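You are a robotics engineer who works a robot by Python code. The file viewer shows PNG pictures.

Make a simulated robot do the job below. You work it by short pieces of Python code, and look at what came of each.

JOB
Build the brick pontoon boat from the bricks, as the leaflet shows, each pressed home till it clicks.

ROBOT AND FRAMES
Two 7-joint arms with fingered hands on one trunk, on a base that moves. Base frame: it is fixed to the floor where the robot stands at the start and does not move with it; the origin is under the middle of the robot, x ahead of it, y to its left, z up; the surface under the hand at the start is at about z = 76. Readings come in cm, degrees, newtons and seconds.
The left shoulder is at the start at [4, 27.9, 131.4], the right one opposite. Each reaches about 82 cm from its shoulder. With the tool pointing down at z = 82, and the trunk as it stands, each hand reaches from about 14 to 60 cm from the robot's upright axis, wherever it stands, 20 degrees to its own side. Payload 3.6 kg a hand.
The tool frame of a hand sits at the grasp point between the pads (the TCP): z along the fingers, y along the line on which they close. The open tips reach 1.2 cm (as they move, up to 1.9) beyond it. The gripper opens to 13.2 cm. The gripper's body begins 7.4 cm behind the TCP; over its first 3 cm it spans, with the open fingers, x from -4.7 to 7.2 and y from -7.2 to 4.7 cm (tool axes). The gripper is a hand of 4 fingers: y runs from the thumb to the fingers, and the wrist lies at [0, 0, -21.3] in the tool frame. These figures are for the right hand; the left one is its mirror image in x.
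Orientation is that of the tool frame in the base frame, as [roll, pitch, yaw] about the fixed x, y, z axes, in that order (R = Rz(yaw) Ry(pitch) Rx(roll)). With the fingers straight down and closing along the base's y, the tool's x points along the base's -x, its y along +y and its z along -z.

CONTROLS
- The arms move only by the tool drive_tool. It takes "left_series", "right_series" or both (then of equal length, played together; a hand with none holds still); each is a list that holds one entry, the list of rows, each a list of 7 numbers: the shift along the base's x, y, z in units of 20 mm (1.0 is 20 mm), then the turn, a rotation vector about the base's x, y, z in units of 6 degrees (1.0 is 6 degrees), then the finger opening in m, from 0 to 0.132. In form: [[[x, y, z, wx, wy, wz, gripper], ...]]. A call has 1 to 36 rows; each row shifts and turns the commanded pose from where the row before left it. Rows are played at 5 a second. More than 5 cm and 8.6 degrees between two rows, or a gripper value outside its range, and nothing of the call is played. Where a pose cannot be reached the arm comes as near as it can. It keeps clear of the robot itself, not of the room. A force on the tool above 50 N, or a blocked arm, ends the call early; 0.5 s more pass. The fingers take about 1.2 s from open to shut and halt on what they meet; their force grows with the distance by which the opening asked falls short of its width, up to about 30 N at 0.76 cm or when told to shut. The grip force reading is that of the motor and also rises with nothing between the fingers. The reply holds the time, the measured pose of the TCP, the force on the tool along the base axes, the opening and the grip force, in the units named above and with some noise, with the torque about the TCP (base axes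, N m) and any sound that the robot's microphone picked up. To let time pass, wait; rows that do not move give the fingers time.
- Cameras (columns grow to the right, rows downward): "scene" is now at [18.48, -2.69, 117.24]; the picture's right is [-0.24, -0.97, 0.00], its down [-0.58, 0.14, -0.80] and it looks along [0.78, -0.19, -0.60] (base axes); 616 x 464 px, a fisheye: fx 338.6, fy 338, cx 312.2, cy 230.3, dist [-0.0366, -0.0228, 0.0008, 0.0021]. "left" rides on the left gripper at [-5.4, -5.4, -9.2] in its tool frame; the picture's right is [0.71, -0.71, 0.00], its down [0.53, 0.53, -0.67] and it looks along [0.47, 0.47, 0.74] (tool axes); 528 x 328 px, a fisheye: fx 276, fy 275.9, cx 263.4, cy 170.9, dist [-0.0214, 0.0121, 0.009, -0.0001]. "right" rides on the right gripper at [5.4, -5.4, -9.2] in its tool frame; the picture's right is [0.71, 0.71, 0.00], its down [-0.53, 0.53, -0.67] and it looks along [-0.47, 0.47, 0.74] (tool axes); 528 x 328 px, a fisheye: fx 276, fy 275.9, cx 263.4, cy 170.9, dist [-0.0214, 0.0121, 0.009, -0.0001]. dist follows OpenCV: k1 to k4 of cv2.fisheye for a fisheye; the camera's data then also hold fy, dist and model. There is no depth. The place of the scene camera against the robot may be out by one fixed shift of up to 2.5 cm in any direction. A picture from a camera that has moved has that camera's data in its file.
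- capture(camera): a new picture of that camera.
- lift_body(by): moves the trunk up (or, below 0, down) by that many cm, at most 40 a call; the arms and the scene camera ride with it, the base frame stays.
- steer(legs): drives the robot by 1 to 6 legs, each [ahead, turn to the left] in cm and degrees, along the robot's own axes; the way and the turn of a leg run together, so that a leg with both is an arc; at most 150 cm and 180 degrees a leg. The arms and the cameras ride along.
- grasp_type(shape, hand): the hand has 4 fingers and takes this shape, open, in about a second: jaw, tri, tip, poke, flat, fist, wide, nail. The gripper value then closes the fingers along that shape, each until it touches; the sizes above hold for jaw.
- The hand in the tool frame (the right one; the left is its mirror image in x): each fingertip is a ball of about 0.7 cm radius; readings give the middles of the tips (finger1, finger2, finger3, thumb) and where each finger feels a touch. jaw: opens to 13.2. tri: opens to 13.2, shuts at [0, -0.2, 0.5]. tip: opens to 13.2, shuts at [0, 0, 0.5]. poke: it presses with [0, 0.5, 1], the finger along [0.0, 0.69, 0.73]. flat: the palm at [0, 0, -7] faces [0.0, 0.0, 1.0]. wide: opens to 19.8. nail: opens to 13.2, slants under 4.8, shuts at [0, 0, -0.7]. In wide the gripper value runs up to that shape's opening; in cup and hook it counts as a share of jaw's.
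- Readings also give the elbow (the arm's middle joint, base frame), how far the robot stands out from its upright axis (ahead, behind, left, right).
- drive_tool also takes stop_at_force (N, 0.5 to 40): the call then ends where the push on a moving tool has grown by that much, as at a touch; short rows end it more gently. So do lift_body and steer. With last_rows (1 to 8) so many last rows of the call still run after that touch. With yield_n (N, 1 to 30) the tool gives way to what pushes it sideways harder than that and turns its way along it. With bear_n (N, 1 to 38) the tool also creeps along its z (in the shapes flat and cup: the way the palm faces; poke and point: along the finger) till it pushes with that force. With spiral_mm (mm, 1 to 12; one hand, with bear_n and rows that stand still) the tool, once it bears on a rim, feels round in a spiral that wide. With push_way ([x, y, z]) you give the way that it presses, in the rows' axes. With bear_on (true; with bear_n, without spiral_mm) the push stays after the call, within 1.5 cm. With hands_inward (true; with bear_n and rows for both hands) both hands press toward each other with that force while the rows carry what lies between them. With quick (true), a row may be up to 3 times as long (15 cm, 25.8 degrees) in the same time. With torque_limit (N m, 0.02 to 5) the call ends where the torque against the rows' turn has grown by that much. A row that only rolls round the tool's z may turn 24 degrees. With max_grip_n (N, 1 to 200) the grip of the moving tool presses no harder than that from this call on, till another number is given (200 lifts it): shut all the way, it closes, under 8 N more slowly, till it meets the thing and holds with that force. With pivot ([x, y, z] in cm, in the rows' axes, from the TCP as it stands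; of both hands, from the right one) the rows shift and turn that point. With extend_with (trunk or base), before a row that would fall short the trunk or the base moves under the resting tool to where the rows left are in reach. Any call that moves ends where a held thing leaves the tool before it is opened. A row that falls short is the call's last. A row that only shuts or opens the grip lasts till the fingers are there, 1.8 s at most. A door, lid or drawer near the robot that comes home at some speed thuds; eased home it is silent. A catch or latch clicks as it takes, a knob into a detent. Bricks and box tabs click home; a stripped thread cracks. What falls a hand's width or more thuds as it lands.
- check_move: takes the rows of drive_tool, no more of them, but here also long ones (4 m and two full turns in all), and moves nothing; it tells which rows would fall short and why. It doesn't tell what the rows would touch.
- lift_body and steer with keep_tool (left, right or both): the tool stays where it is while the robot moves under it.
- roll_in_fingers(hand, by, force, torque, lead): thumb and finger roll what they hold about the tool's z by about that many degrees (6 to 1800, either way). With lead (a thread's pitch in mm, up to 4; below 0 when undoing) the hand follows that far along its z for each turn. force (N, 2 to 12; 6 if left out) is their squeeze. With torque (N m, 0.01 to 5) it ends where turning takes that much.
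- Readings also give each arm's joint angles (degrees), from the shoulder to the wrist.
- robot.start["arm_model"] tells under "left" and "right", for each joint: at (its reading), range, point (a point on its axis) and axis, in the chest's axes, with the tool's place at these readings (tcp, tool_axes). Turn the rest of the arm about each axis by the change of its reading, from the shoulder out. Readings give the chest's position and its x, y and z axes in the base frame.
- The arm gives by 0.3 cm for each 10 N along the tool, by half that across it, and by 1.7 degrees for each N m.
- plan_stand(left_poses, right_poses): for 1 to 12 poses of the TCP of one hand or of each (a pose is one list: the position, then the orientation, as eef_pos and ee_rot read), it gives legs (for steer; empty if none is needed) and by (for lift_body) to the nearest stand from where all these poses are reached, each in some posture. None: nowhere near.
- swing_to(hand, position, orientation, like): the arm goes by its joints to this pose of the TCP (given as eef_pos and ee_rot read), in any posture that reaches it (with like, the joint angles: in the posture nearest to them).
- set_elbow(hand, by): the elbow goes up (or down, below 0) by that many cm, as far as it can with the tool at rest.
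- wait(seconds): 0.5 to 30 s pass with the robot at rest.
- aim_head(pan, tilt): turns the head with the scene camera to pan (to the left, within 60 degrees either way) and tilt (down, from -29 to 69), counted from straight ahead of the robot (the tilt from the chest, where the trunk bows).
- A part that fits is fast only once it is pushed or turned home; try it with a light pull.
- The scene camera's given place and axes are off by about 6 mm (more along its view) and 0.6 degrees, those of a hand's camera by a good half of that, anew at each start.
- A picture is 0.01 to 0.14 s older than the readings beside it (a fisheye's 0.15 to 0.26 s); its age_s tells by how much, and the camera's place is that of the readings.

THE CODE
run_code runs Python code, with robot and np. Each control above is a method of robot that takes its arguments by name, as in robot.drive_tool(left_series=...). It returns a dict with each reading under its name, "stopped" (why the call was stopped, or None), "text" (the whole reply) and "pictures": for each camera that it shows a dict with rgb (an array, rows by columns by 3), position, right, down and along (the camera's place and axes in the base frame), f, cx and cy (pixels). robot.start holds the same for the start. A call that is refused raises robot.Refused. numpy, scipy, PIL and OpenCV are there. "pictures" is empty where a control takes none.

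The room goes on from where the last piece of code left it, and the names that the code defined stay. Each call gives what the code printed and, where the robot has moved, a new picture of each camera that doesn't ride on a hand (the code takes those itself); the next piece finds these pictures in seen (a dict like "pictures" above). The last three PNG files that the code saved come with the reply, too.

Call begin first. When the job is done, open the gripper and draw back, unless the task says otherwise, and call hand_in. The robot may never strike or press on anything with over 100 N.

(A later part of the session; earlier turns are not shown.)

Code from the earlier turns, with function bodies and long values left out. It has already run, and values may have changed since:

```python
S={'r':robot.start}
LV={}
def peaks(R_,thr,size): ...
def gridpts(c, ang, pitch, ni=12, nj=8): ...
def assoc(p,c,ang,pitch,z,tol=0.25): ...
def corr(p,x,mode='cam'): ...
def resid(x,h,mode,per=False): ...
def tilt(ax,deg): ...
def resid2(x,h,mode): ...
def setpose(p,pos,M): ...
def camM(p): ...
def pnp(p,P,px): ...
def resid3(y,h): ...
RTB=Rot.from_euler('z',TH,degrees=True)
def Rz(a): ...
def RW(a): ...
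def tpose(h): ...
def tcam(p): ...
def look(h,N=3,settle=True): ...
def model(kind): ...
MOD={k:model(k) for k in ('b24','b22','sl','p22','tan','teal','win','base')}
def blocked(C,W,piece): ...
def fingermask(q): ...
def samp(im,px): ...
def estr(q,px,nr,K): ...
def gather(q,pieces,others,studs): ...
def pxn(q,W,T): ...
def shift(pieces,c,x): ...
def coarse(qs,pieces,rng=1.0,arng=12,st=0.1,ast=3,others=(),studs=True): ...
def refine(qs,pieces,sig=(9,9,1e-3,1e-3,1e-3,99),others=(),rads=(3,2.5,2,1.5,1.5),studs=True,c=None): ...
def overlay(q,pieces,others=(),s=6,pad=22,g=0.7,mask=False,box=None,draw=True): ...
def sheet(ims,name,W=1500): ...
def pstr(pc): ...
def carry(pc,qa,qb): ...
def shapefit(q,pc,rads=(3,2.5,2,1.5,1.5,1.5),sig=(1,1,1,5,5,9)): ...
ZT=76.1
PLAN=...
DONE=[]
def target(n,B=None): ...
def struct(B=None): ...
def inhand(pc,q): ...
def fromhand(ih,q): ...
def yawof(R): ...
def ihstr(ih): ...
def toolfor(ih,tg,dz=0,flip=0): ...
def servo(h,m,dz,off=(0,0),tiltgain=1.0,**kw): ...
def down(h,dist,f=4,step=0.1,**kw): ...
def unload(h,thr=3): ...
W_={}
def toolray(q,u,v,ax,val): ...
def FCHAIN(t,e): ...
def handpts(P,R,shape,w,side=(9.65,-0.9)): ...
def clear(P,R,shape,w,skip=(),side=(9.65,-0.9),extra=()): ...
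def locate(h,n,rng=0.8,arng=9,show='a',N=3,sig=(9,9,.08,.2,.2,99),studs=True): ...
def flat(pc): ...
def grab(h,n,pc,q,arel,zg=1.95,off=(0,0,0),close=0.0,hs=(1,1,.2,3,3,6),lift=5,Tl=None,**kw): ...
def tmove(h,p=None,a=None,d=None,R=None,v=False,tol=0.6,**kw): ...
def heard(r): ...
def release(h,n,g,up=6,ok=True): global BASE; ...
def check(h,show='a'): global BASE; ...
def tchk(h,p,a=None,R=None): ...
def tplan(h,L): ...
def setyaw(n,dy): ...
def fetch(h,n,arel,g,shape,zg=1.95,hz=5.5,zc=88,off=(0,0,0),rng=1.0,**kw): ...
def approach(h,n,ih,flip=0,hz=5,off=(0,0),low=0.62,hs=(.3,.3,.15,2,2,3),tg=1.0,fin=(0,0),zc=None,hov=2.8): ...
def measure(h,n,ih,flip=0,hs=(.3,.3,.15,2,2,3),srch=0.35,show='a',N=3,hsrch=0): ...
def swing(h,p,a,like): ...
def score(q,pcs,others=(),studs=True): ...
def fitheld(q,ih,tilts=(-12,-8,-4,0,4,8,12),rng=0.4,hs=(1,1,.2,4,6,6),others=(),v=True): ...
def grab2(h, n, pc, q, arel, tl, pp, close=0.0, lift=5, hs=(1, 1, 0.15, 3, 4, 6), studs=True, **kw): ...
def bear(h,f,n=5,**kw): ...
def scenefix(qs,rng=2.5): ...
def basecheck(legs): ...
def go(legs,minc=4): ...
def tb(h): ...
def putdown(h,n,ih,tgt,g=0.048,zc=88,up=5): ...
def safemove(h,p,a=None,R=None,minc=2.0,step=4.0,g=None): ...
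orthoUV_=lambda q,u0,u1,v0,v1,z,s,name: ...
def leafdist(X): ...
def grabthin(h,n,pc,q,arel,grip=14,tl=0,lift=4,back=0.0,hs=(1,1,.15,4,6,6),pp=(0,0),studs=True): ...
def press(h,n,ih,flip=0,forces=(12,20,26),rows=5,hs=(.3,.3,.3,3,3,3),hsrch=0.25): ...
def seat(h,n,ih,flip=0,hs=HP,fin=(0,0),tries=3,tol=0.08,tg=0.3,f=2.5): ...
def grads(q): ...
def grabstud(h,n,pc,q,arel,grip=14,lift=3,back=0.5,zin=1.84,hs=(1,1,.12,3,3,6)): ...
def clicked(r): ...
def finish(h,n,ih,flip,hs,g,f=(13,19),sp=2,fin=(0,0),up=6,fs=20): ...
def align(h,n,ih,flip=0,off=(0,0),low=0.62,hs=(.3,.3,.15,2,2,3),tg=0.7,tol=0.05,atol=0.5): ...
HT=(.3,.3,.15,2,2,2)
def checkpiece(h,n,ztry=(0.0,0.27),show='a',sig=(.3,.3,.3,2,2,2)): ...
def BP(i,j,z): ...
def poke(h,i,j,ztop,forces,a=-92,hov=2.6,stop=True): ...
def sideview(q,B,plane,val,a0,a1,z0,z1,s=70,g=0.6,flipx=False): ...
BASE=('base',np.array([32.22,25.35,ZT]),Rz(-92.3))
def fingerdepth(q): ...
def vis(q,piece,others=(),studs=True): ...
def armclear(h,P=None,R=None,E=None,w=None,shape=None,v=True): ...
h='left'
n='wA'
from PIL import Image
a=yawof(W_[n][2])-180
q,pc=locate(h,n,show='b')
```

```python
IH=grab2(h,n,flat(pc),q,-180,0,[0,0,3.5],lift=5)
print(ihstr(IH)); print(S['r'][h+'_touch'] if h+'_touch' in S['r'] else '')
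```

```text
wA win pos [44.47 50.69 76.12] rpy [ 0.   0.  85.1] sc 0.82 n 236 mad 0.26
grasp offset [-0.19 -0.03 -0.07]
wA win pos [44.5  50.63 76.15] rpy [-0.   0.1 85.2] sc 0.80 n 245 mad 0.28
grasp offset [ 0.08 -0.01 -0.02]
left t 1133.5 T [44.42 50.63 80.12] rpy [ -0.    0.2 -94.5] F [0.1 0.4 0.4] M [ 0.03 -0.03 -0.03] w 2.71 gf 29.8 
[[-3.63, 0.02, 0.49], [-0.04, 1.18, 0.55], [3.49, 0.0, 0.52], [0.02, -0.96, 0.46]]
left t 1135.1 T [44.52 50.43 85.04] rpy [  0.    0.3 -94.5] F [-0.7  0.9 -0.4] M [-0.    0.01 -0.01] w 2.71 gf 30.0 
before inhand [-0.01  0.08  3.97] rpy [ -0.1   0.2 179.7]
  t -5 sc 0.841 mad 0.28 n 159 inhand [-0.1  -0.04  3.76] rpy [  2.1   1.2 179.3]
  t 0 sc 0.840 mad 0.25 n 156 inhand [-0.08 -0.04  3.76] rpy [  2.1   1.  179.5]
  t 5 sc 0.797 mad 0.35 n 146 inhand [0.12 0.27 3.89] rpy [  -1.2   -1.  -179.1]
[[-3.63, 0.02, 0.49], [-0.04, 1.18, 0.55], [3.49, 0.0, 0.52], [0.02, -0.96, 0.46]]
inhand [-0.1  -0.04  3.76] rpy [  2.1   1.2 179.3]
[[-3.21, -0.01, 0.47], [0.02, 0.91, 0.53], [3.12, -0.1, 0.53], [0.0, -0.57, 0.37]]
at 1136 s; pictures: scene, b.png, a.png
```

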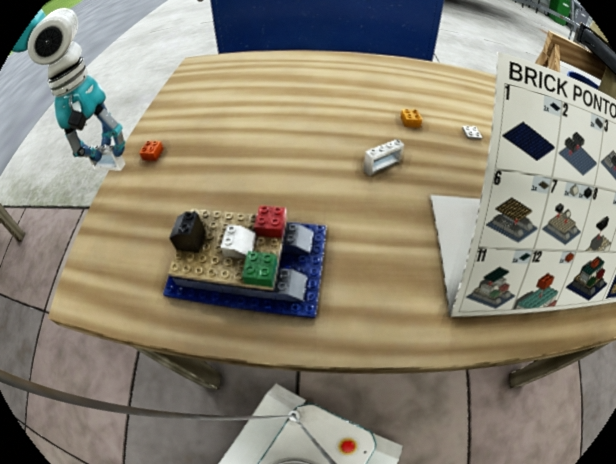

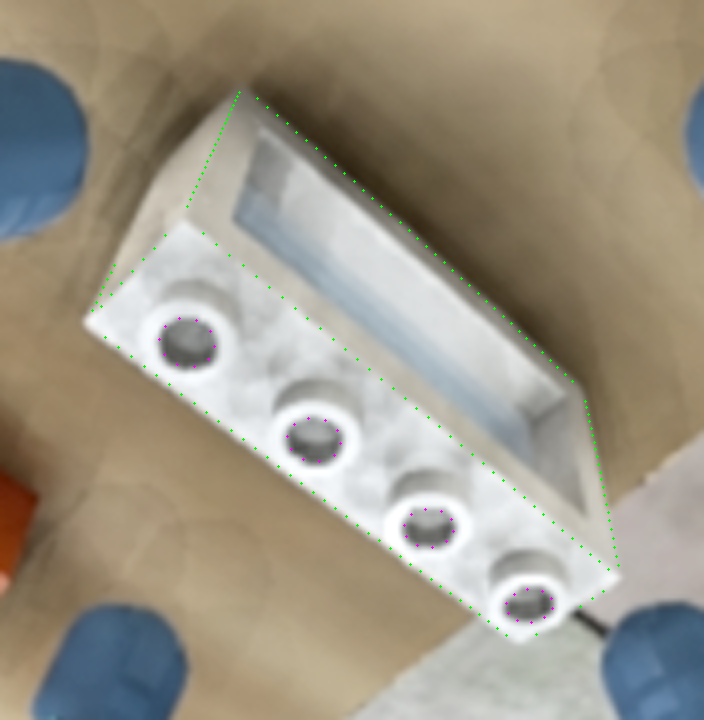

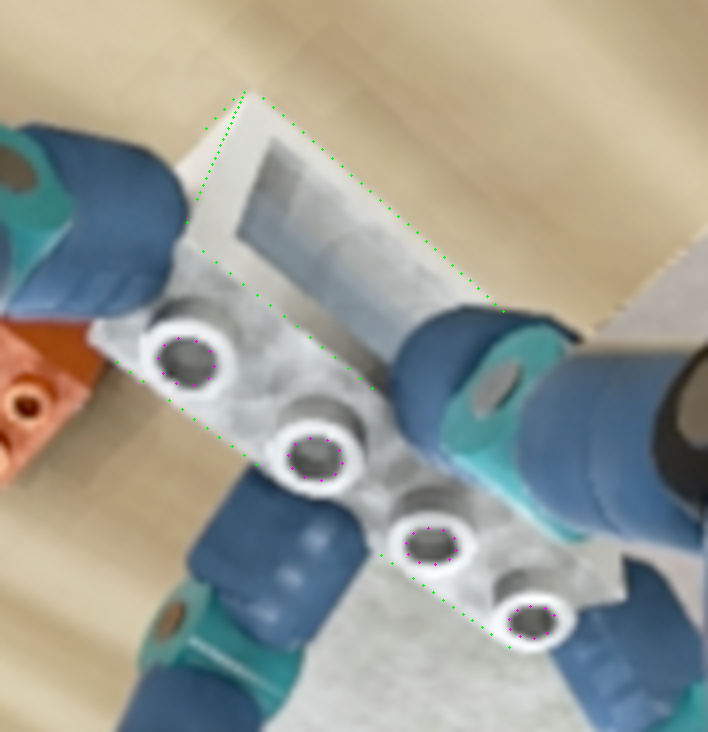

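```python
del W_['wA']
m=approach(h,'w1',IH,flip=180,hz=6,off=(-0.35,0),zc=90,hs=HT,hov=2.9); IH=m['ih']; tb(h)
```

```text
err [-0.33 -0.39  2.86] rot [0.4 0.4 0.2] | base [32.05 25.5  76.2 ] [ -0.2  -0.5 -92.5] n 913 0.29 | held 153 0.30 inhand [-0.01 -0.05  3.78] rpy [  1.8   0.9 179.5]
err [-0.42  0.03  2.81] rot [-0.1  0.7 -0.1] | base [31.99 25.42 76.18] [ -0.1  -0.5 -92.4] n 899 0.28 | held 153 0.28 inhand [ 0.01 -0.03  3.79] rpy [  2.    0.6 179.6]
err [-0.23 -0.04  0.87] rot [ 0.  -0.3  0.5] | base [31.96 25.52 76.15] [ -0.1  -0.6 -92.5] n 823 0.32 | held 155 0.22 inhand [-0.01 -0.06  3.79] rpy [  1.8   0.6 179.7]
err [-0.02  0.07  0.63] rot [ 0.3  0.2 -0.4] | base [32.06 25.51 76.08] [ -0.1  -0.6 -92.4] n 807 0.30 | held 155 0.17 inhand [ 0.   -0.03  3.77] rpy [  1.4   0.7 179.7]
err [-0.07  0.02  0.65] rot [ 0.4 -0.2  0.2] | base [32.08 25.49 76.26] [ -0.2  -0.5 -92.5] n 815 0.30 | held 158 0.18 inhand [ 0.   -0.05  3.77] rpy [  1.4   0.6 179.7]
err [0.05 0.02 0.63] rot [ 0.1 -0.2 -0.3] | base [31.9  25.59 76.18] [ -0.1  -0.6 -92.4] n 818 0.29 | held 150 0.21 inhand [-0.04 -0.02  3.76] rpy [  1.2   0.9 179.6]
err [-0.04  0.02  0.56] rot [-0.   0.   0.3] | base [32.01 25.52 76.13] [ -0.   -0.5 -92.4] n 792 0.30 | held 153 0.20 inhand [-0.01 -0.    3.76] rpy [  1.3   0.7 179.7]
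left t 1148.1 T [36.02 27.03 84.27] rpy [  1.1   0.1 -91.8] F [ 0.8 -0.2  0.4] M [ 0.01 -0.01 -0.03] w 2.71 gf 29.7
at 1148 s; pictures: scene, a.png
```

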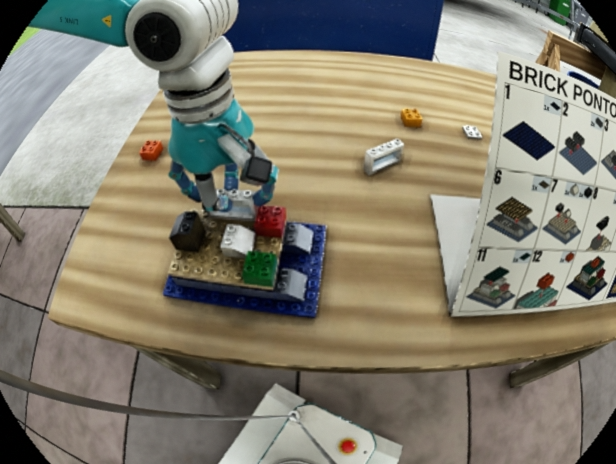

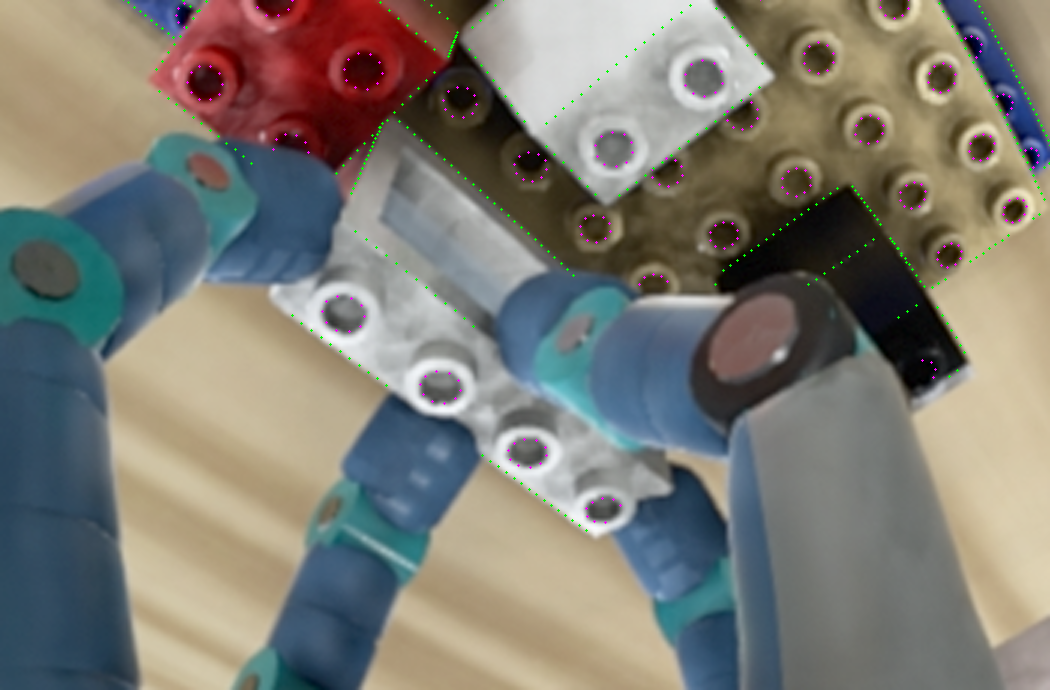

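```python
ok,m=finish(h,'w1',IH,180,HT,0.076,f=(14,19),up=7)
print(ok,DONE)
```

```text
left t 1149.3 T [36.09 26.96 84.33] rpy [  1.1   0.1 -91.8] F [0.6 0.6 0.6] M [-0.   -0.02 -0.02] w 2.71 gf 29.3 STOP: stopped in row 4 (left hand): the force on the tool changed by as much as was asked; the commanded p
err [ 0.08 -0.02  0.43] rot [ 0.4 -0.6 -0.2] | base [32.11 25.5  76.33] [ -0.1  -0.6 -92.5] n 816 0.31 | held 147 0.21 inhand [-0.08 -0.01  3.75] rpy [  0.9   1.3 179.2]
err [0.04 0.02 0.56] rot [ 0.1 -0.8 -0.4] | base [32.1  25.57 76.1 ] [ -0.1  -0.5 -92.2] n 814 0.31 | held 152 0.26 inhand [-0.05 -0.02  3.74] rpy [  1.1   1.5 179.2]
left t 1152.3 T [36.15 27.12 84.09] rpy [  1.2   0.1 -91.9] F [-0.1  0.9  2.3] M [ 0.01 -0.03 -0.03] w 2.72 gf 29.9 STOP: stopped in row 4 (left hand): the force on the tool changed by as much as was asked; the commanded p
err [-0.06  0.07  0.45] rot [ 0.1 -0.4 -0.2] | base [32.06 25.58 76.07] [ -0.1  -0.6 -92. ] n 800 0.29 | held 156 0.24 inhand [ 0.   -0.04  3.76] rpy [  1.1   1.1 179.5]
left t 1154.3 T [36.04 27.13 83.78] rpy [  1.2   0.  -91.9] F [-0.9  1.9 11. ] M [0.04 0.01 0.01] w 2.74 gf 30.3 
   > heard: click
    touch [1, 1, 1, 1]
err [ 0.07 -0.01  0.05] rot [-0.1 -0.6 -0.6] | base [32.01 25.73 76.25] [ -0.1  -0.5 -92.1] n 816 0.29 | held 148 0.24 inhand [ 0.   -0.05  3.67] rpy [  1.4   1.3 179.1]
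left t 1157.2 T [36.07 27.04 83.83] rpy [  1.    0.2 -91.8] F [-0.9  0.9 -1.3] M [ 0.02  0.02 -0.01] w 2.74 gf 29.9 
left t 1159.1 T [36.08 26.98 83.88] rpy [  1.    0.1 -91.8] F [ 0.2 -0.1  1. ] M [ 0.01 -0.03  0.  ] w 7.66 gf 0.1 
base pos [32.11 25.46 76.23] rpy [ -0.1  -0.6 -92. ] mad 0.27
True ['g1', 'g2', 'g3', 'g4', 's1', 's2', 'p4', 'p3', 'p1', 'p2', 'tan', 'wsl', 'blk', 'bsl', 'grn', 'red', 'w1']
at 1161 s; pictures: scene, a.png
```

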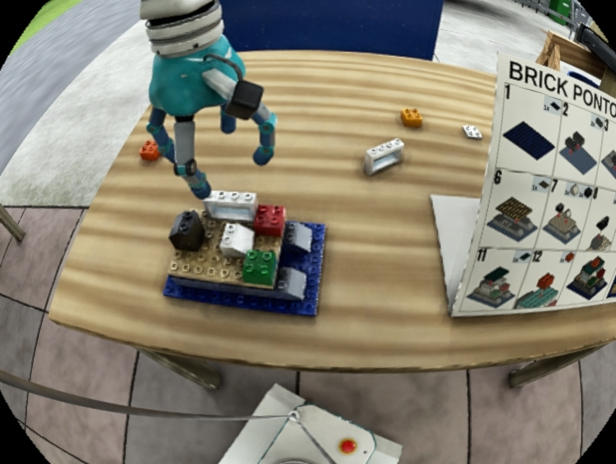

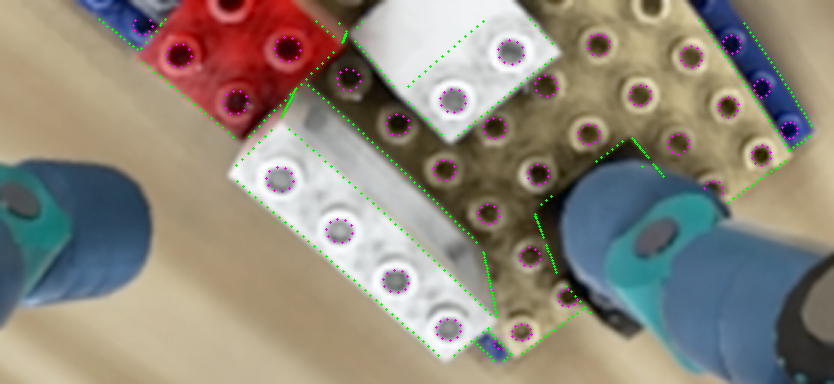

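```python
n='wB'; P=W_[n][1]; a=yawof(W_[n][2]); print(pstr(W_[n]))
for z in (92,84,80):
    tchk(h,[P[0],P[1],z],a=a)
    Pi=np.array([P[0],P[1],z]); E=RTB.inv().apply(S['r'][h+'_elbow'])+(Pi-tpose(h)[0])
    armclear(h,Pi,RW(a),E,w=8.2)
print(RTB.inv().apply(S['r'][h+'_elbow']))
```

```text
win pos [50.65  7.51 76.1 ] rpy [  0.   -0.  -54.6]
left [50.6  7.5 92. ] every row is in reach
leaflet clearance {'fingers': 4.5, 'palm': 6.3, 'wrist': 10.5, 'cam': 5.4, 'fore': 11.6} elbow [ 53.13  34.59 123.22]
left [50.6  7.5 84. ] every row is in reach
leaflet clearance {'fingers': 3.7, 'palm': 5.3, 'wrist': 6.1, 'cam': 4.1, 'fore': 7.2} elbow [ 53.13  34.59 115.22]
left [50.6  7.5 80. ] every row is in reach
leaflet clearance {'fingers': 3.3, 'palm': 4.9, 'wrist': 5.4, 'cam': 3.4, 'fore': 6.5} elbow [ 53.13  34.59 111.22]
[ 38.57  54.1  122.01]
at 1161 s; pictures: scene
```

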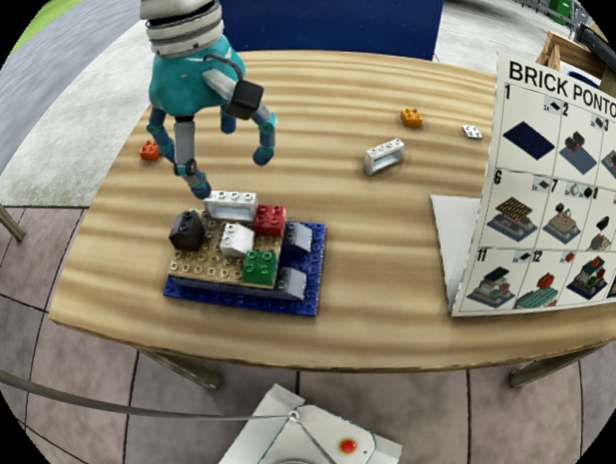

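```python
safemove(h,[50.6,20,92],a=a,g=0.082)
safemove(h,[P[0],P[1],92],a=a); safemove(h,[P[0],P[1],84],a=a)
q,pc=locate(h,n,rng=1.2,show='b'); W_[n]=flat(pc); tb(h)
```

```text
leaflet clearance {'fingers': 16.1, 'palm': 16.6, 'wrist': 18.8, 'cam': 11.4, 'fore': 19.9} elbow [ 40.25  45.86 121.27]
leaflet clearance {'fingers': 4.4, 'palm': 6.2, 'wrist': 10.4, 'cam': 5.2, 'fore': 11.5} elbow [ 39.04  33.16 120.9 ]
leaflet clearance {'fingers': 3.8, 'palm': 5.5, 'wrist': 6.3, 'cam': 4.1, 'fore': 7.4} elbow [ 36.2   29.81 116.92]
wB win pos [50.6   7.4  76.17] rpy [  0.1   0.  -55.1] sc 0.84 n 208 mad 0.25
left t 1170.8 T [50.67  7.67 84.14] rpy [ -0.1   0.  -54.5] F [ 0.1 -0.5  1.2] M [ 0.01 -0.02  0.  ] w 8.03 gf 0.0
at 1171 s; pictures: scene, b.png
```

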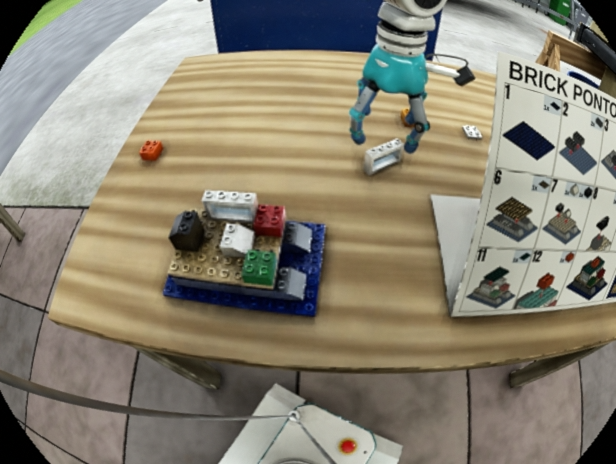

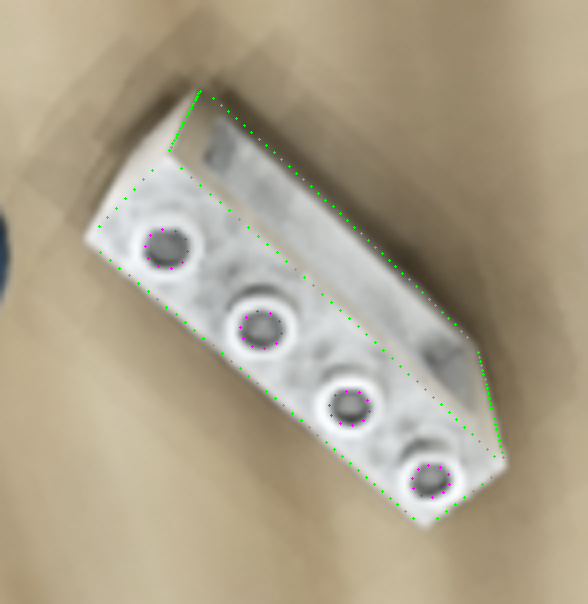

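```python
IH=grab2(h,n,flat(pc),q,0,0,[0,0,3.55],lift=6)
print(ihstr(IH)); armclear(h)
```

```text
wB win pos [50.52  7.23 76.11] rpy [  0.1  -0.  -55.2] sc 0.84 n 244 mad 0.25
grasp offset [ 0.07 -0.01 -0.19]
wB win pos [50.6   7.42 76.11] rpy [  0.1  -0.1 -55.2] sc 0.85 n 240 mad 0.23
grasp offset [-0.02 -0.08  0.04]
left t 1178.1 T [50.62  7.49 80.07] rpy [ -0.1   0.1 -55. ] F [ 0.4  0.4 -0.5] M [-0.01  0.02  0.  ] w 2.92 gf 29.6 
[[-3.51, 0.0, 0.46], [-0.02, 1.21, 0.44], [3.51, 0.03, 0.54], [0.0, -1.26, 0.43]]
left t 1179.9 T [50.5   7.4  86.07] rpy [ -0.    0.2 -55. ] F [-0.2  0.9  0.4] M [0.   0.04 0.  ] w 2.91 gf 30.1 
before inhand [-0.05 -0.05  3.96] rpy [ 0.2 -0.  -0.2]
  t 5 sc 0.862 mad 0.26 n 159 inhand [ 0.1  -0.09  3.77] rpy [-0.4 -0.1  0.1]
  t -5 sc 0.861 mad 0.24 n 162 inhand [ 0.06 -0.09  3.77] rpy [-0.3 -0.8 -0.4]
  t 0 sc 0.861 mad 0.23 n 158 inhand [ 0.08 -0.09  3.77] rpy [-0.3 -0.4 -0.1]
[[-3.54, 0.03, 0.39], [-0.02, 1.21, 0.44], [3.51, 0.03, 0.54], [0.0, -1.26, 0.43]]
inhand [ 0.1  -0.09  3.77] rpy [-0.4 -0.1  0.1]
leaflet clearance {'fingers': 4.5, 'palm': 5.4, 'wrist': 6.8, 'cam': 4.2, 'fore': 7.9} elbow [ 36.78  30.88 117.67]
at 1180 s; pictures: scene, b.png, a.png
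```

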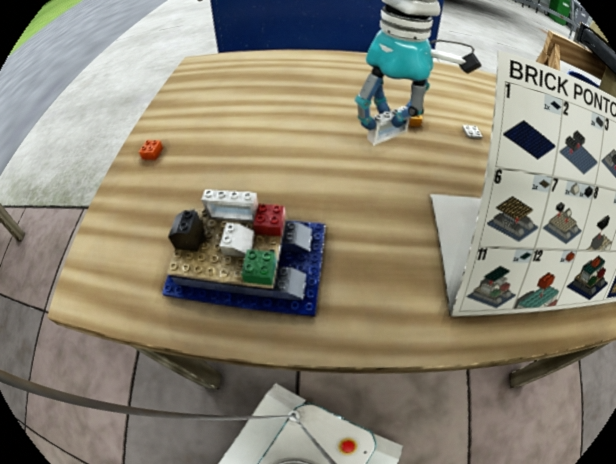

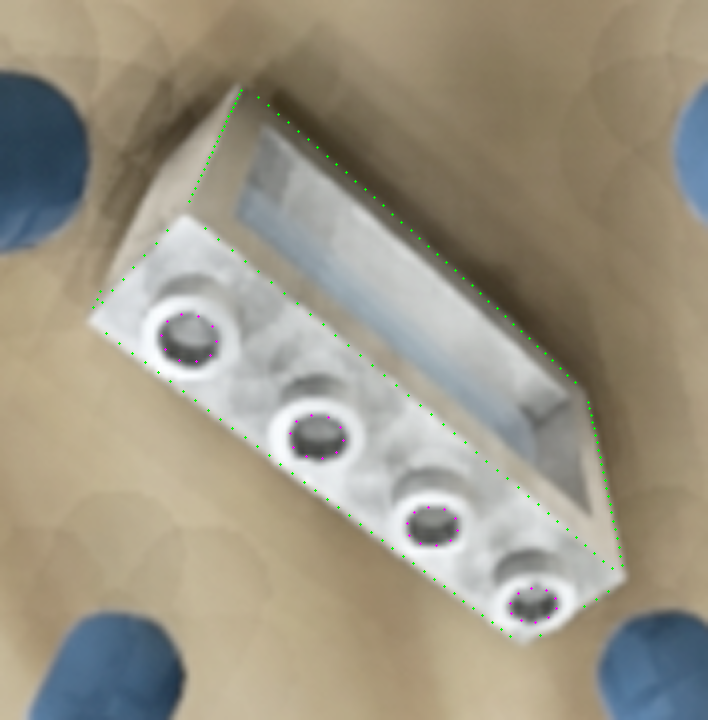

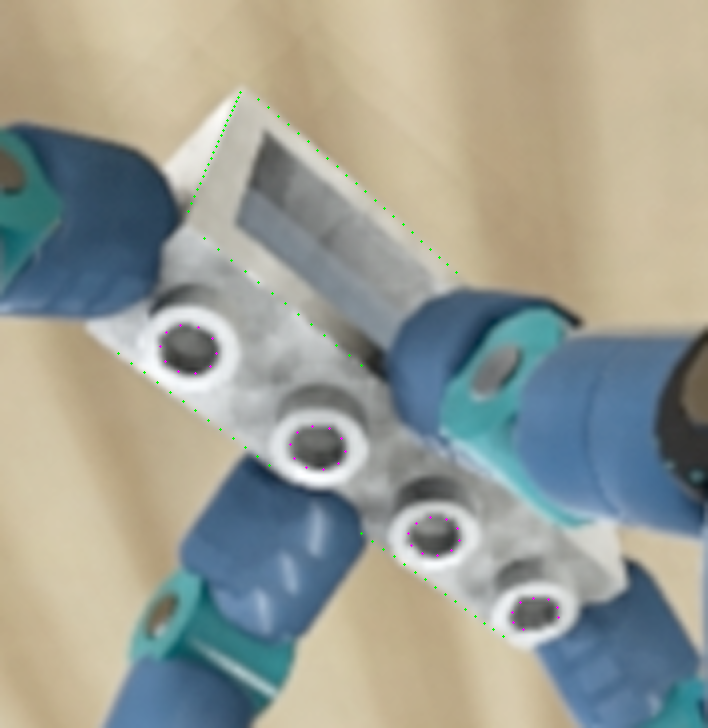

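```python
del W_['wB']
safemove(h,[50.6,7.6,92]); safemove(h,[48,22,92])
m=approach(h,'w2',IH,flip=0,hz=6,off=(-0.35,0),zc=92,hs=HT,hov=2.9); IH=m['ih']; tb(h); print(S['r']['left_joint angles'])
```

```text
leaflet clearance {'fingers': 5.6, 'palm': 6.5, 'wrist': 10.6, 'cam': 5.4, 'fore': 11.7} elbow [ 39.05  33.4  120.87]
leaflet clearance {'fingers': 18.0, 'palm': 17.4, 'wrist': 19.3, 'cam': 11.7, 'fore': 20.4} elbow [ 40.11  48.79 122.47]
err [-0.13 -0.15  2.72] rot [ 0.1  0.2 -1.2] | base [32.09 25.65 76.2 ] [ -0.1  -0.4 -92. ] n 1333 0.27 | held 151 0.29 inhand [ 0.11 -0.08  3.74] rpy [-0.2 -0.4 -0.4]
err [-0.41 -0.05  2.86] rot [-0.   0.   0.2] | base [32.23 25.57 76.16] [ -0.   -0.4 -92. ] n 1355 0.28 | held 153 0.25 inhand [ 0.08 -0.08  3.74] rpy [-0.4 -0.3 -0.3]
err [-0.38 -0.02  0.72] rot [-0.4 -0.4  0. ] | base [32.22 25.58 76.2 ] [ -0.1  -0.4 -92. ] n 1207 0.27 | held 165 0.26 inhand [ 0.05 -0.12  3.7 ] rpy [-0.8 -0.8 -0.4]
err [-0.02  0.04  0.61] rot [-0.3  0.1 -0. ] | base [32.16 25.73 76.25] [ -0.1  -0.5 -92. ] n 1152 0.25 | held 161 0.23 inhand [ 0.08 -0.16  3.7 ] rpy [-1.1 -0.8 -0.5]
left t 1193.4 T [28.38 27.41 84.39] rpy [  0.8   0.2 -91.6] F [-0.3  0.3  0.3] M [ 0.01 -0.01  0.  ] w 2.93 gf 30.3 
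[46.1, 52.8, -88.9, 123.8, -133.4, 72.8, -67.3]
at 1193 s; pictures: scene, a.png
```

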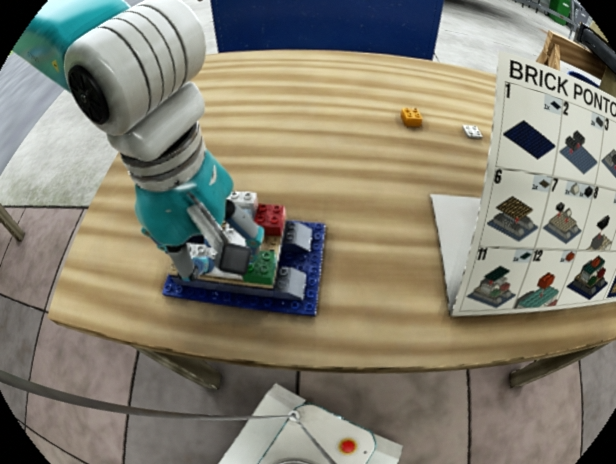

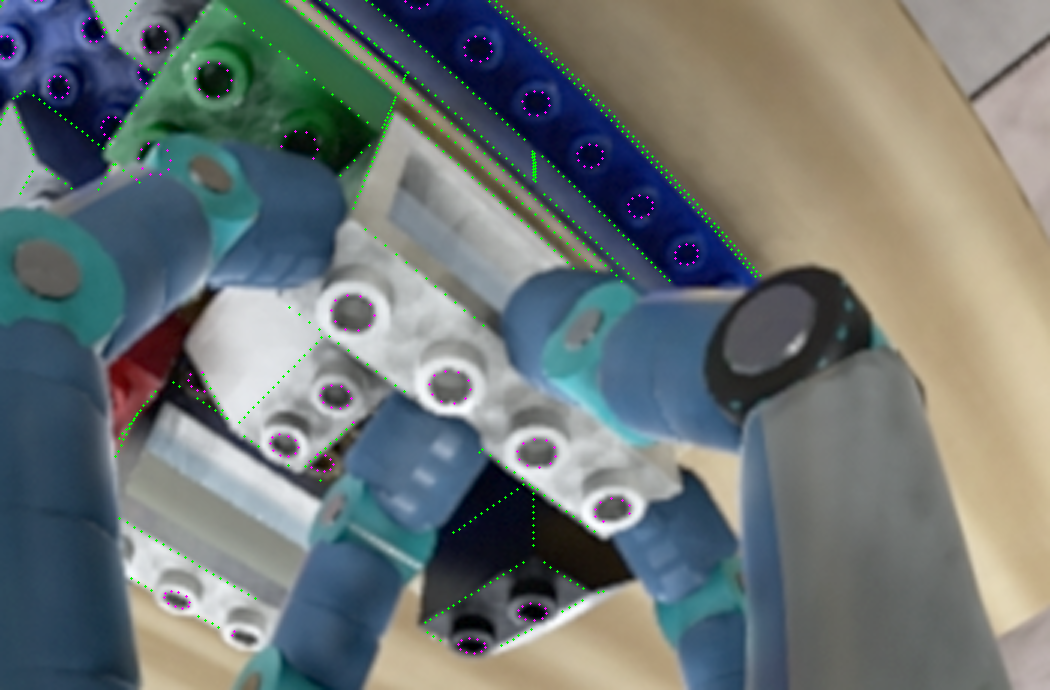

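```python
ok,m=finish(h,'w2',IH,0,HT,0.076,f=(14,19),up=7)
print(ok,DONE)
```

```text
left t 1194.9 T [28.18 27.29 84.13] rpy [  0.8   0.2 -91.7] F [0.4 0.4 1.8] M [ 0.02 -0.02 -0.07] w 2.93 gf 29.8 STOP: stopped in row 5 (left hand): the force on the tool changed by as much as was asked; the commanded p
err [ 0.04 -0.    0.38] rot [ 0.4 -0.1 -0.4] | base [32.03 25.63 76.22] [ -0.1  -0.6 -92. ] n 1164 0.28 | held 157 0.23 inhand [ 0.04 -0.11  3.7 ] rpy [-0.4 -1.  -0.8]
left t 1196.9 T [28.24 27.35 83.71] rpy [  0.8   0.3 -91.6] F [ 0.3  0.3 10.5] M [ 0.04 -0.01 -0.04] w 2.92 gf 30.3 
   > heard: click
    touch [1, 1, 1, 1]
err [ 0.04 -0.01  0.05] rot [ 0.3 -0.3 -0.6] | base [32.14 25.63 76.17] [ -0.1  -0.6 -92. ] n 1142 0.30 | held 160 0.23 inhand [-0.   -0.1   3.65] rpy [-0.6 -1.2 -0.9]
left t 1201.0 T [28.31 27.31 83.81] rpy [  0.7   0.3 -91.6] F [-0.5  0.1 -0.5] M [0.01 0.02 0.  ] w 2.94 gf 30.1 
left t 1202.8 T [28.32 27.3  83.84] rpy [  0.8   0.3 -91.6] F [ 0.5  0.2 -0.4] M [ 0.04 -0.02 -0.02] w 7.68 gf 0.1 
base pos [32.14 25.47 76.19] rpy [ -0.1  -0.5 -91.8] mad 0.32
True ['g1', 'g2', 'g3', 'g4', 's1', 's2', 'p4', 'p3', 'p1', 'p2', 'tan', 'wsl', 'blk', 'bsl', 'grn', 'red', 'w1', 'w2']
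at 1205 s; pictures: scene, a.png
```

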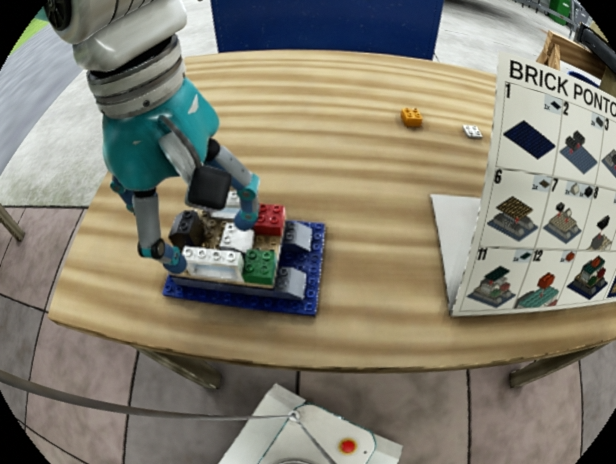

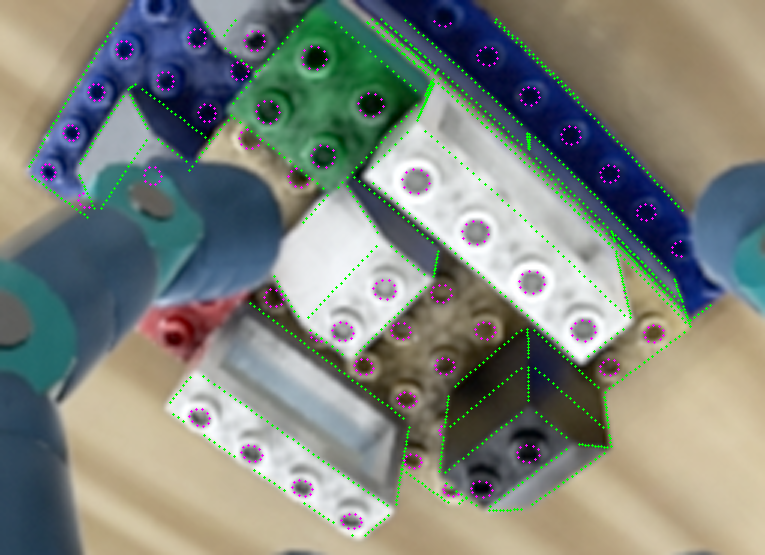

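```python
import os,glob
print(os.getcwd()); 
for f in sorted(glob.glob('*.png'),key=os.path.getmtime): print(f,Image.open(f).size,end='; ')
print()
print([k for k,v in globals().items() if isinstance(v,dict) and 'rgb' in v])
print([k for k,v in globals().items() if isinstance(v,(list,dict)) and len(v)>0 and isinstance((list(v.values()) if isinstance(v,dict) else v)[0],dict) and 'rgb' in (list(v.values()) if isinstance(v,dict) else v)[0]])
print(PLAN)
```

```text
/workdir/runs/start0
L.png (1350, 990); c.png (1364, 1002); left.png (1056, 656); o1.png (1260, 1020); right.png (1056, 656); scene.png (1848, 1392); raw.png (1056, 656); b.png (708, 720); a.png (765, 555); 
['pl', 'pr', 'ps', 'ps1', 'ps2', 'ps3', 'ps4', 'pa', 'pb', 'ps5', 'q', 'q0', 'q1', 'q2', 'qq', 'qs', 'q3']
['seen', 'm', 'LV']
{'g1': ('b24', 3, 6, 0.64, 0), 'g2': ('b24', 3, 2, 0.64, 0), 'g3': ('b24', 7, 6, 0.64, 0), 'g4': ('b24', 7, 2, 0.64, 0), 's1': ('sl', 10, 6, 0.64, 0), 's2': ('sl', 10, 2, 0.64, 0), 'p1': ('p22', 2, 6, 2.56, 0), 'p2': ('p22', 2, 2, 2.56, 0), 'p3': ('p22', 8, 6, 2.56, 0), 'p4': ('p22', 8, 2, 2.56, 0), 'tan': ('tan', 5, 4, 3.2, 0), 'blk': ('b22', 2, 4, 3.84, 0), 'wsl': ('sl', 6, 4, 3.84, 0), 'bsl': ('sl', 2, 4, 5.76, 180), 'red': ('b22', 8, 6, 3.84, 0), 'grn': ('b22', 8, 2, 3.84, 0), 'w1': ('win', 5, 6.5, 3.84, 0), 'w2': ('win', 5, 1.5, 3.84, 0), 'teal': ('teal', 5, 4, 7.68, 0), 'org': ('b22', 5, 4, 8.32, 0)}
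at 1205 s; pictures: none, as the robot has not moved
```

View /workdir/runs/start0/L.png

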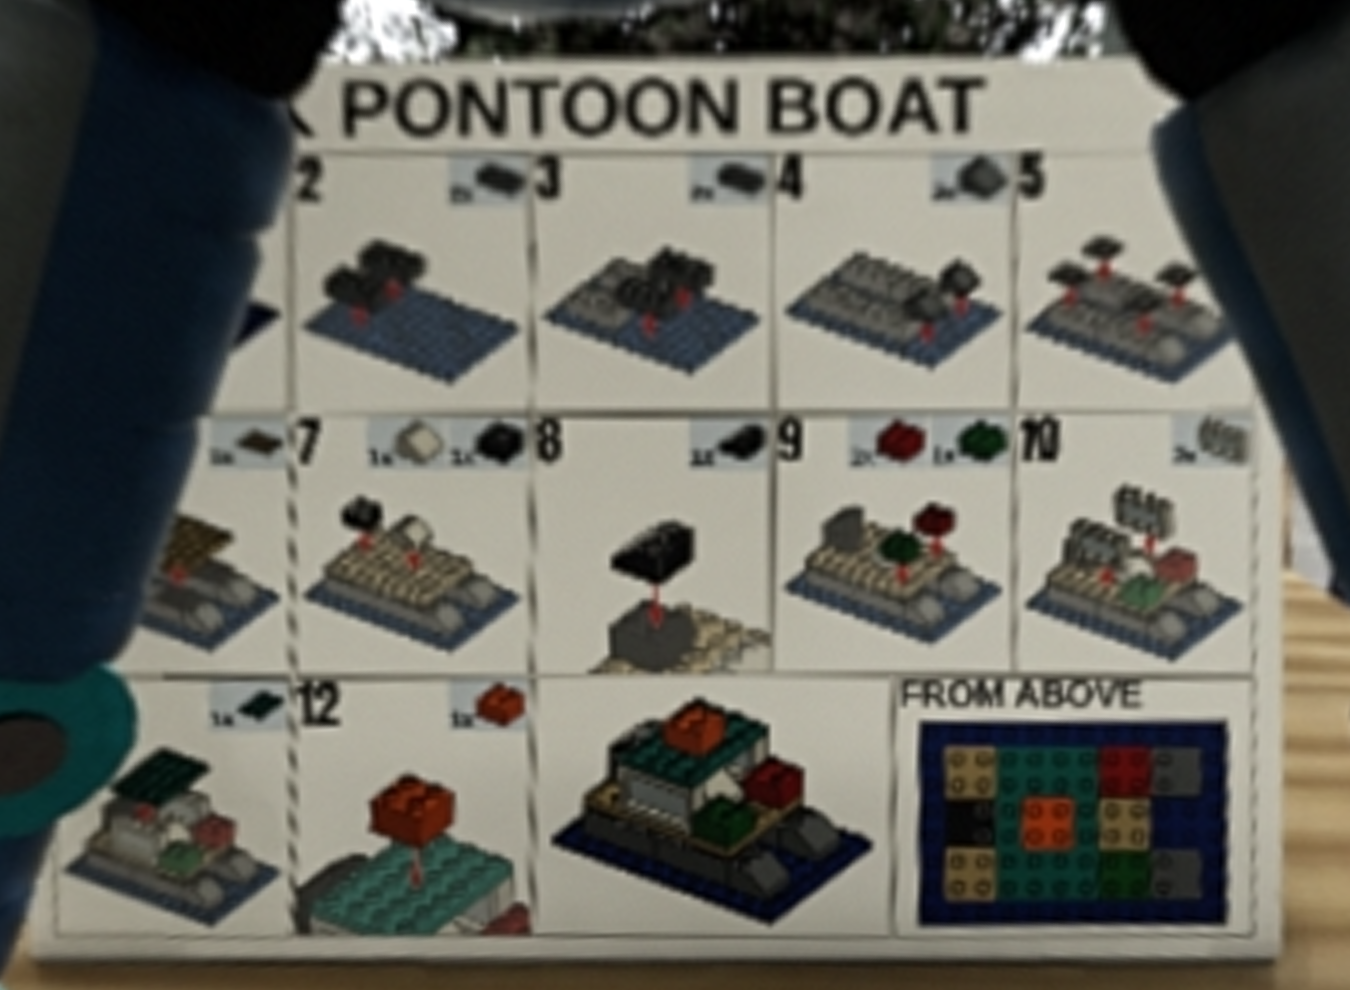

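```python
print(type(LV),len(LV), list(LV.keys()) if isinstance(LV,dict) else '')
L_=list(LV.values()) if isinstance(LV,dict) else LV
for x in L_: print(np.round(x['position'],1),np.round(x['along'],2))
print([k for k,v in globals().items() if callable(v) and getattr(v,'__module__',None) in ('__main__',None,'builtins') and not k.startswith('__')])
```

```text
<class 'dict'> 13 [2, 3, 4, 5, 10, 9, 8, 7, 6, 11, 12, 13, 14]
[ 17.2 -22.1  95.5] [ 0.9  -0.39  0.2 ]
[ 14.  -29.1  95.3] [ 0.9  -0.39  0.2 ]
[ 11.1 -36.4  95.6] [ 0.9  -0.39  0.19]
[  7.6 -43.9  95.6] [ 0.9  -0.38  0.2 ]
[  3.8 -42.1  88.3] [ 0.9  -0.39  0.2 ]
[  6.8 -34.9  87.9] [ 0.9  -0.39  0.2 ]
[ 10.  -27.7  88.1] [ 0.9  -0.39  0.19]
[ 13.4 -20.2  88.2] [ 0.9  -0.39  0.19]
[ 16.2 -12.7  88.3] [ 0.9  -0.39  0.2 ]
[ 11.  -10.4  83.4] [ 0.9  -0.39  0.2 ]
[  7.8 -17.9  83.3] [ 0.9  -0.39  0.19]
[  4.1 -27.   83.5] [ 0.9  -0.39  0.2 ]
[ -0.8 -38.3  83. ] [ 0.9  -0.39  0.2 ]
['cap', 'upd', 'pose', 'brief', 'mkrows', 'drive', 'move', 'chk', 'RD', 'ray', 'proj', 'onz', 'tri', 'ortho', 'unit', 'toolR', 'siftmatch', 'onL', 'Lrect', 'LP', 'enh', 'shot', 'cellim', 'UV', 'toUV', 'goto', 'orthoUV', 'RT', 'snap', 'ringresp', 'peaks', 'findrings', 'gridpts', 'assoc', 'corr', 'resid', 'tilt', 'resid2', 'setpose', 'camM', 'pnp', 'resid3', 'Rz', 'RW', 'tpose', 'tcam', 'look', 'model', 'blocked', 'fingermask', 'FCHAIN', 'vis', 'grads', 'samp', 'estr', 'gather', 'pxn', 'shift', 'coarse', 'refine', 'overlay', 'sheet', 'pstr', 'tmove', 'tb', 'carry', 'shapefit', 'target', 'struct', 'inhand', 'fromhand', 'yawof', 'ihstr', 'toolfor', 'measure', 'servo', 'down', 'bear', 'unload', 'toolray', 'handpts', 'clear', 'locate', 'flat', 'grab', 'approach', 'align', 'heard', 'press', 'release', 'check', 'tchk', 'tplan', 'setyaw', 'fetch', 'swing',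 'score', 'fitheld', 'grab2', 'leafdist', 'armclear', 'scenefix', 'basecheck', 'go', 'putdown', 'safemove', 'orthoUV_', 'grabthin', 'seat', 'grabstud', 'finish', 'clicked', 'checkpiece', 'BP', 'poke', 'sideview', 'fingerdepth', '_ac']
at 1205 s; pictures: none, as the robot has not moved
```

```python
n='org'; print(pstr(W_[n]))
tmove(h,d=[0,0,2])
a=yawof(W_[n][2]); arel=min((-180,-90,0,90,180),key=lambda r:abs(a+r+92)); print(arel,a+arel)
q,pc=fetch(h,n,arel,0.048,'jaw',zc=92); print(S['r']['left_joint angles'])
Image.fromarray(q['rgb'].astype(np.uint8)).resize((1056,656),Image.BICUBIC).save('raw.png')
```

```text
b22 pos [51.96 46.99 76.1 ] rpy [-0.  -0.  -6.3]
-90 -96.29343364259934
clear [('table', 0.73)]
org b22 pos [52.2  47.05 76.15] rpy [-0.  -0.  -5.1] sc 0.79 n 183 mad 0.23
[42.8, 70.7, -82.7, 80.4, -95.2, 47.8, -139.7]
at 1210 s; pictures: scene, b.png, raw.png
```

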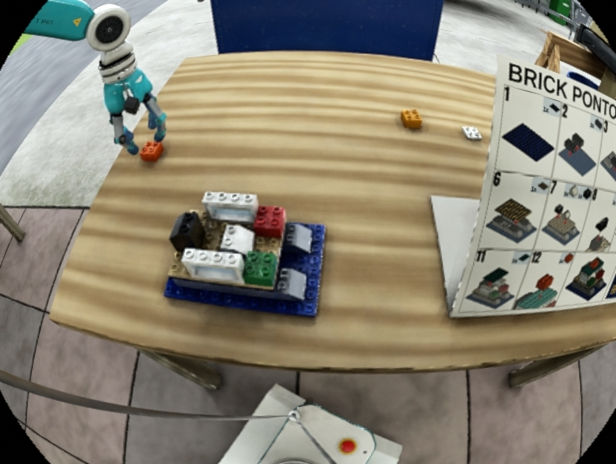

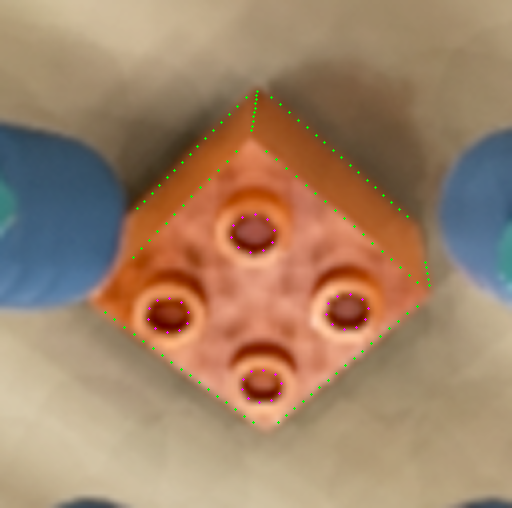

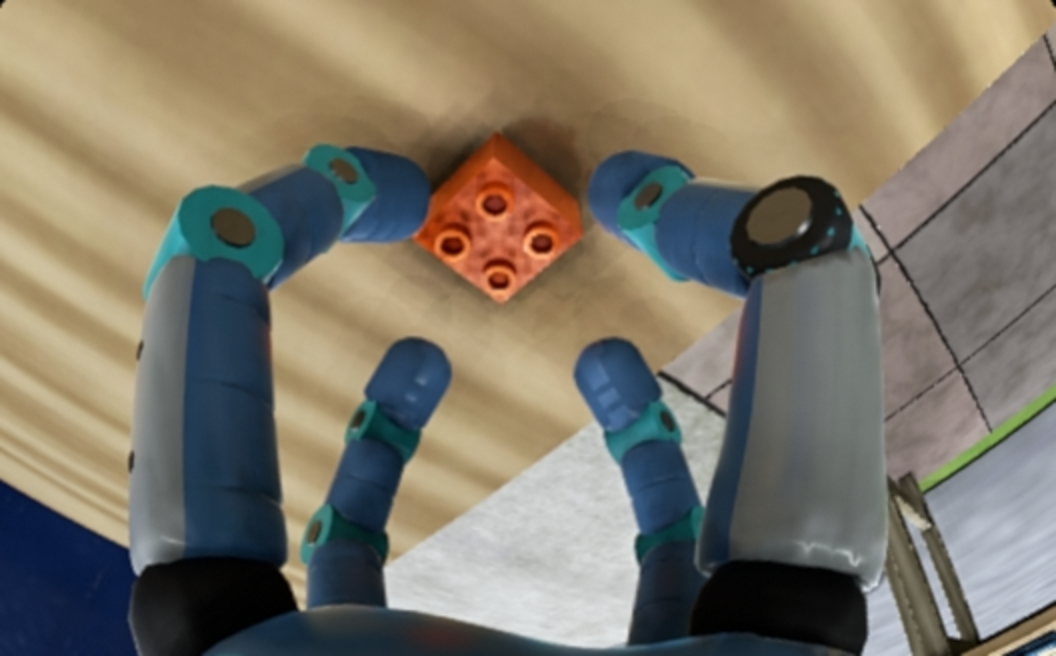

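```python
IHO=grab2(h,n,flat(pc),q,arel,0,[0,0,1.5],lift=6)
print(ihstr(IHO))
```

```text
org b22 pos [52.24 47.   76.21] rpy [-0.  -0.  -5.2] sc 0.82 n 205 mad 0.24
grasp offset [-0.09 -0.01 -0.07]
left t 1213.7 T [52.34 47.01 78.24] rpy [  0.1  -0.2 -95.5] F [-0.5 -1.3  0.5] M [-0.01 -0.   -0.03] w 2.43 gf 20.5 
[[-2.17, 0.05, 0.49], [0.06, 2.08, 0.49], [1.87, -0.01, 0.53], [-0.03, -1.82, 0.56]]
left t 1215.6 T [52.28 47.06 84.27] rpy [  0.   -0.1 -95.5] F [-0.5 -0.2  0.8] M [-0.02  0.01  0.01] w 2.43 gf 21.2 
before inhand [-0.01 -0.09  2.02] rpy [ 0.1  0.  90.4]
  t 0 sc 0.845 mad 0.28 n 114 inhand [0.   0.18 1.98] rpy [ 0.9 -0.4 89.9]
  t 5 sc 0.844 mad 0.27 n 113 inhand [0.02 0.18 1.97] rpy [ 1.5 -0.3 90.2]
  t -5 sc 0.843 mad 0.32 n 112 inhand [-0.02  0.19  1.98] rpy [ 0.2 -0.5 89.6]
[[-2.07, -0.02, 0.56], [0.06, 2.08, 0.49], [1.81, 0.05, 0.53], [-0.03, -1.82, 0.56]]
inhand [0.   0.18 1.98] rpy [ 0.9 -0.4 89.9]
at 1216 s; pictures: scene, b.png, a.png
```

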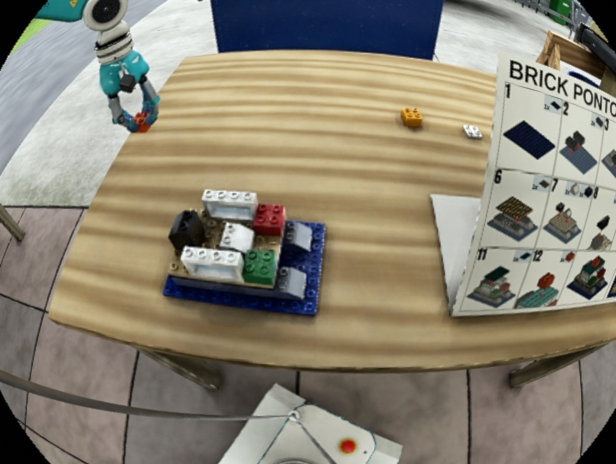

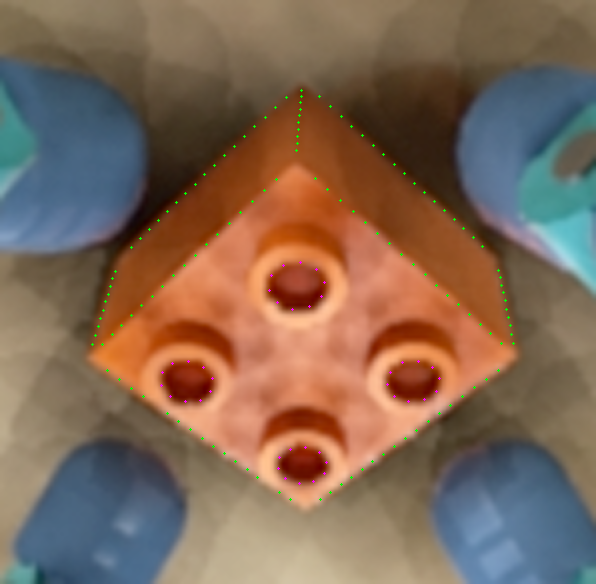

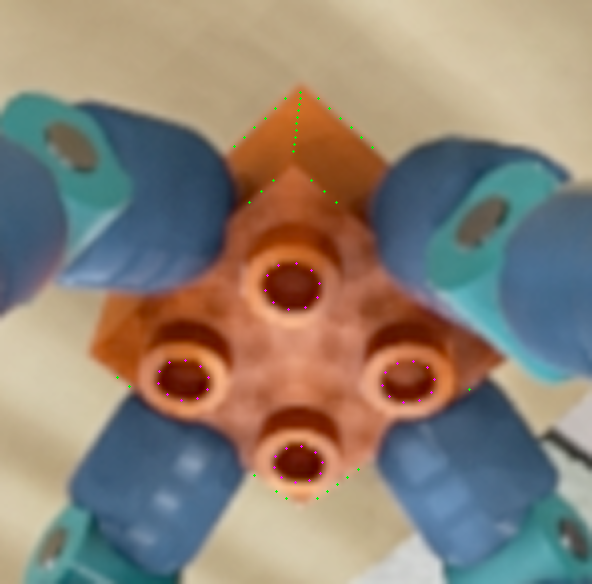

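```python
tgt=('b22',np.array([34,45,ZT]),Rz(-2))
q,pc=putdown(h,'org',IHO,tgt,g=0.048,zc=86,up=5); tb(h)
```

```text
left t 1222.0 T [33.78 45.15 78.1 ] rpy [ -0.1  -1.  -91.9] F [-0.7  0.5  1.4] M [ 0.01 -0.01  0.02] w 2.52 gf 26.9 STOP: stopped in row 6 (left hand): the force on the tool changed by as much as was asked; the commanded p
org b22 pos [33.82 45.22 76.13] rpy [-0.  -0.  -1.8] sc 0.78 n 182 mad 0.22
left t 1224.8 T [33.72 45.18 83.08] rpy [ -0.   -1.  -91.9] F [ 0.2 -0.9  0.8] M [-0.01 -0.03 -0.01] w 4.72 gf 0.0
at 1225 s; pictures: scene
```

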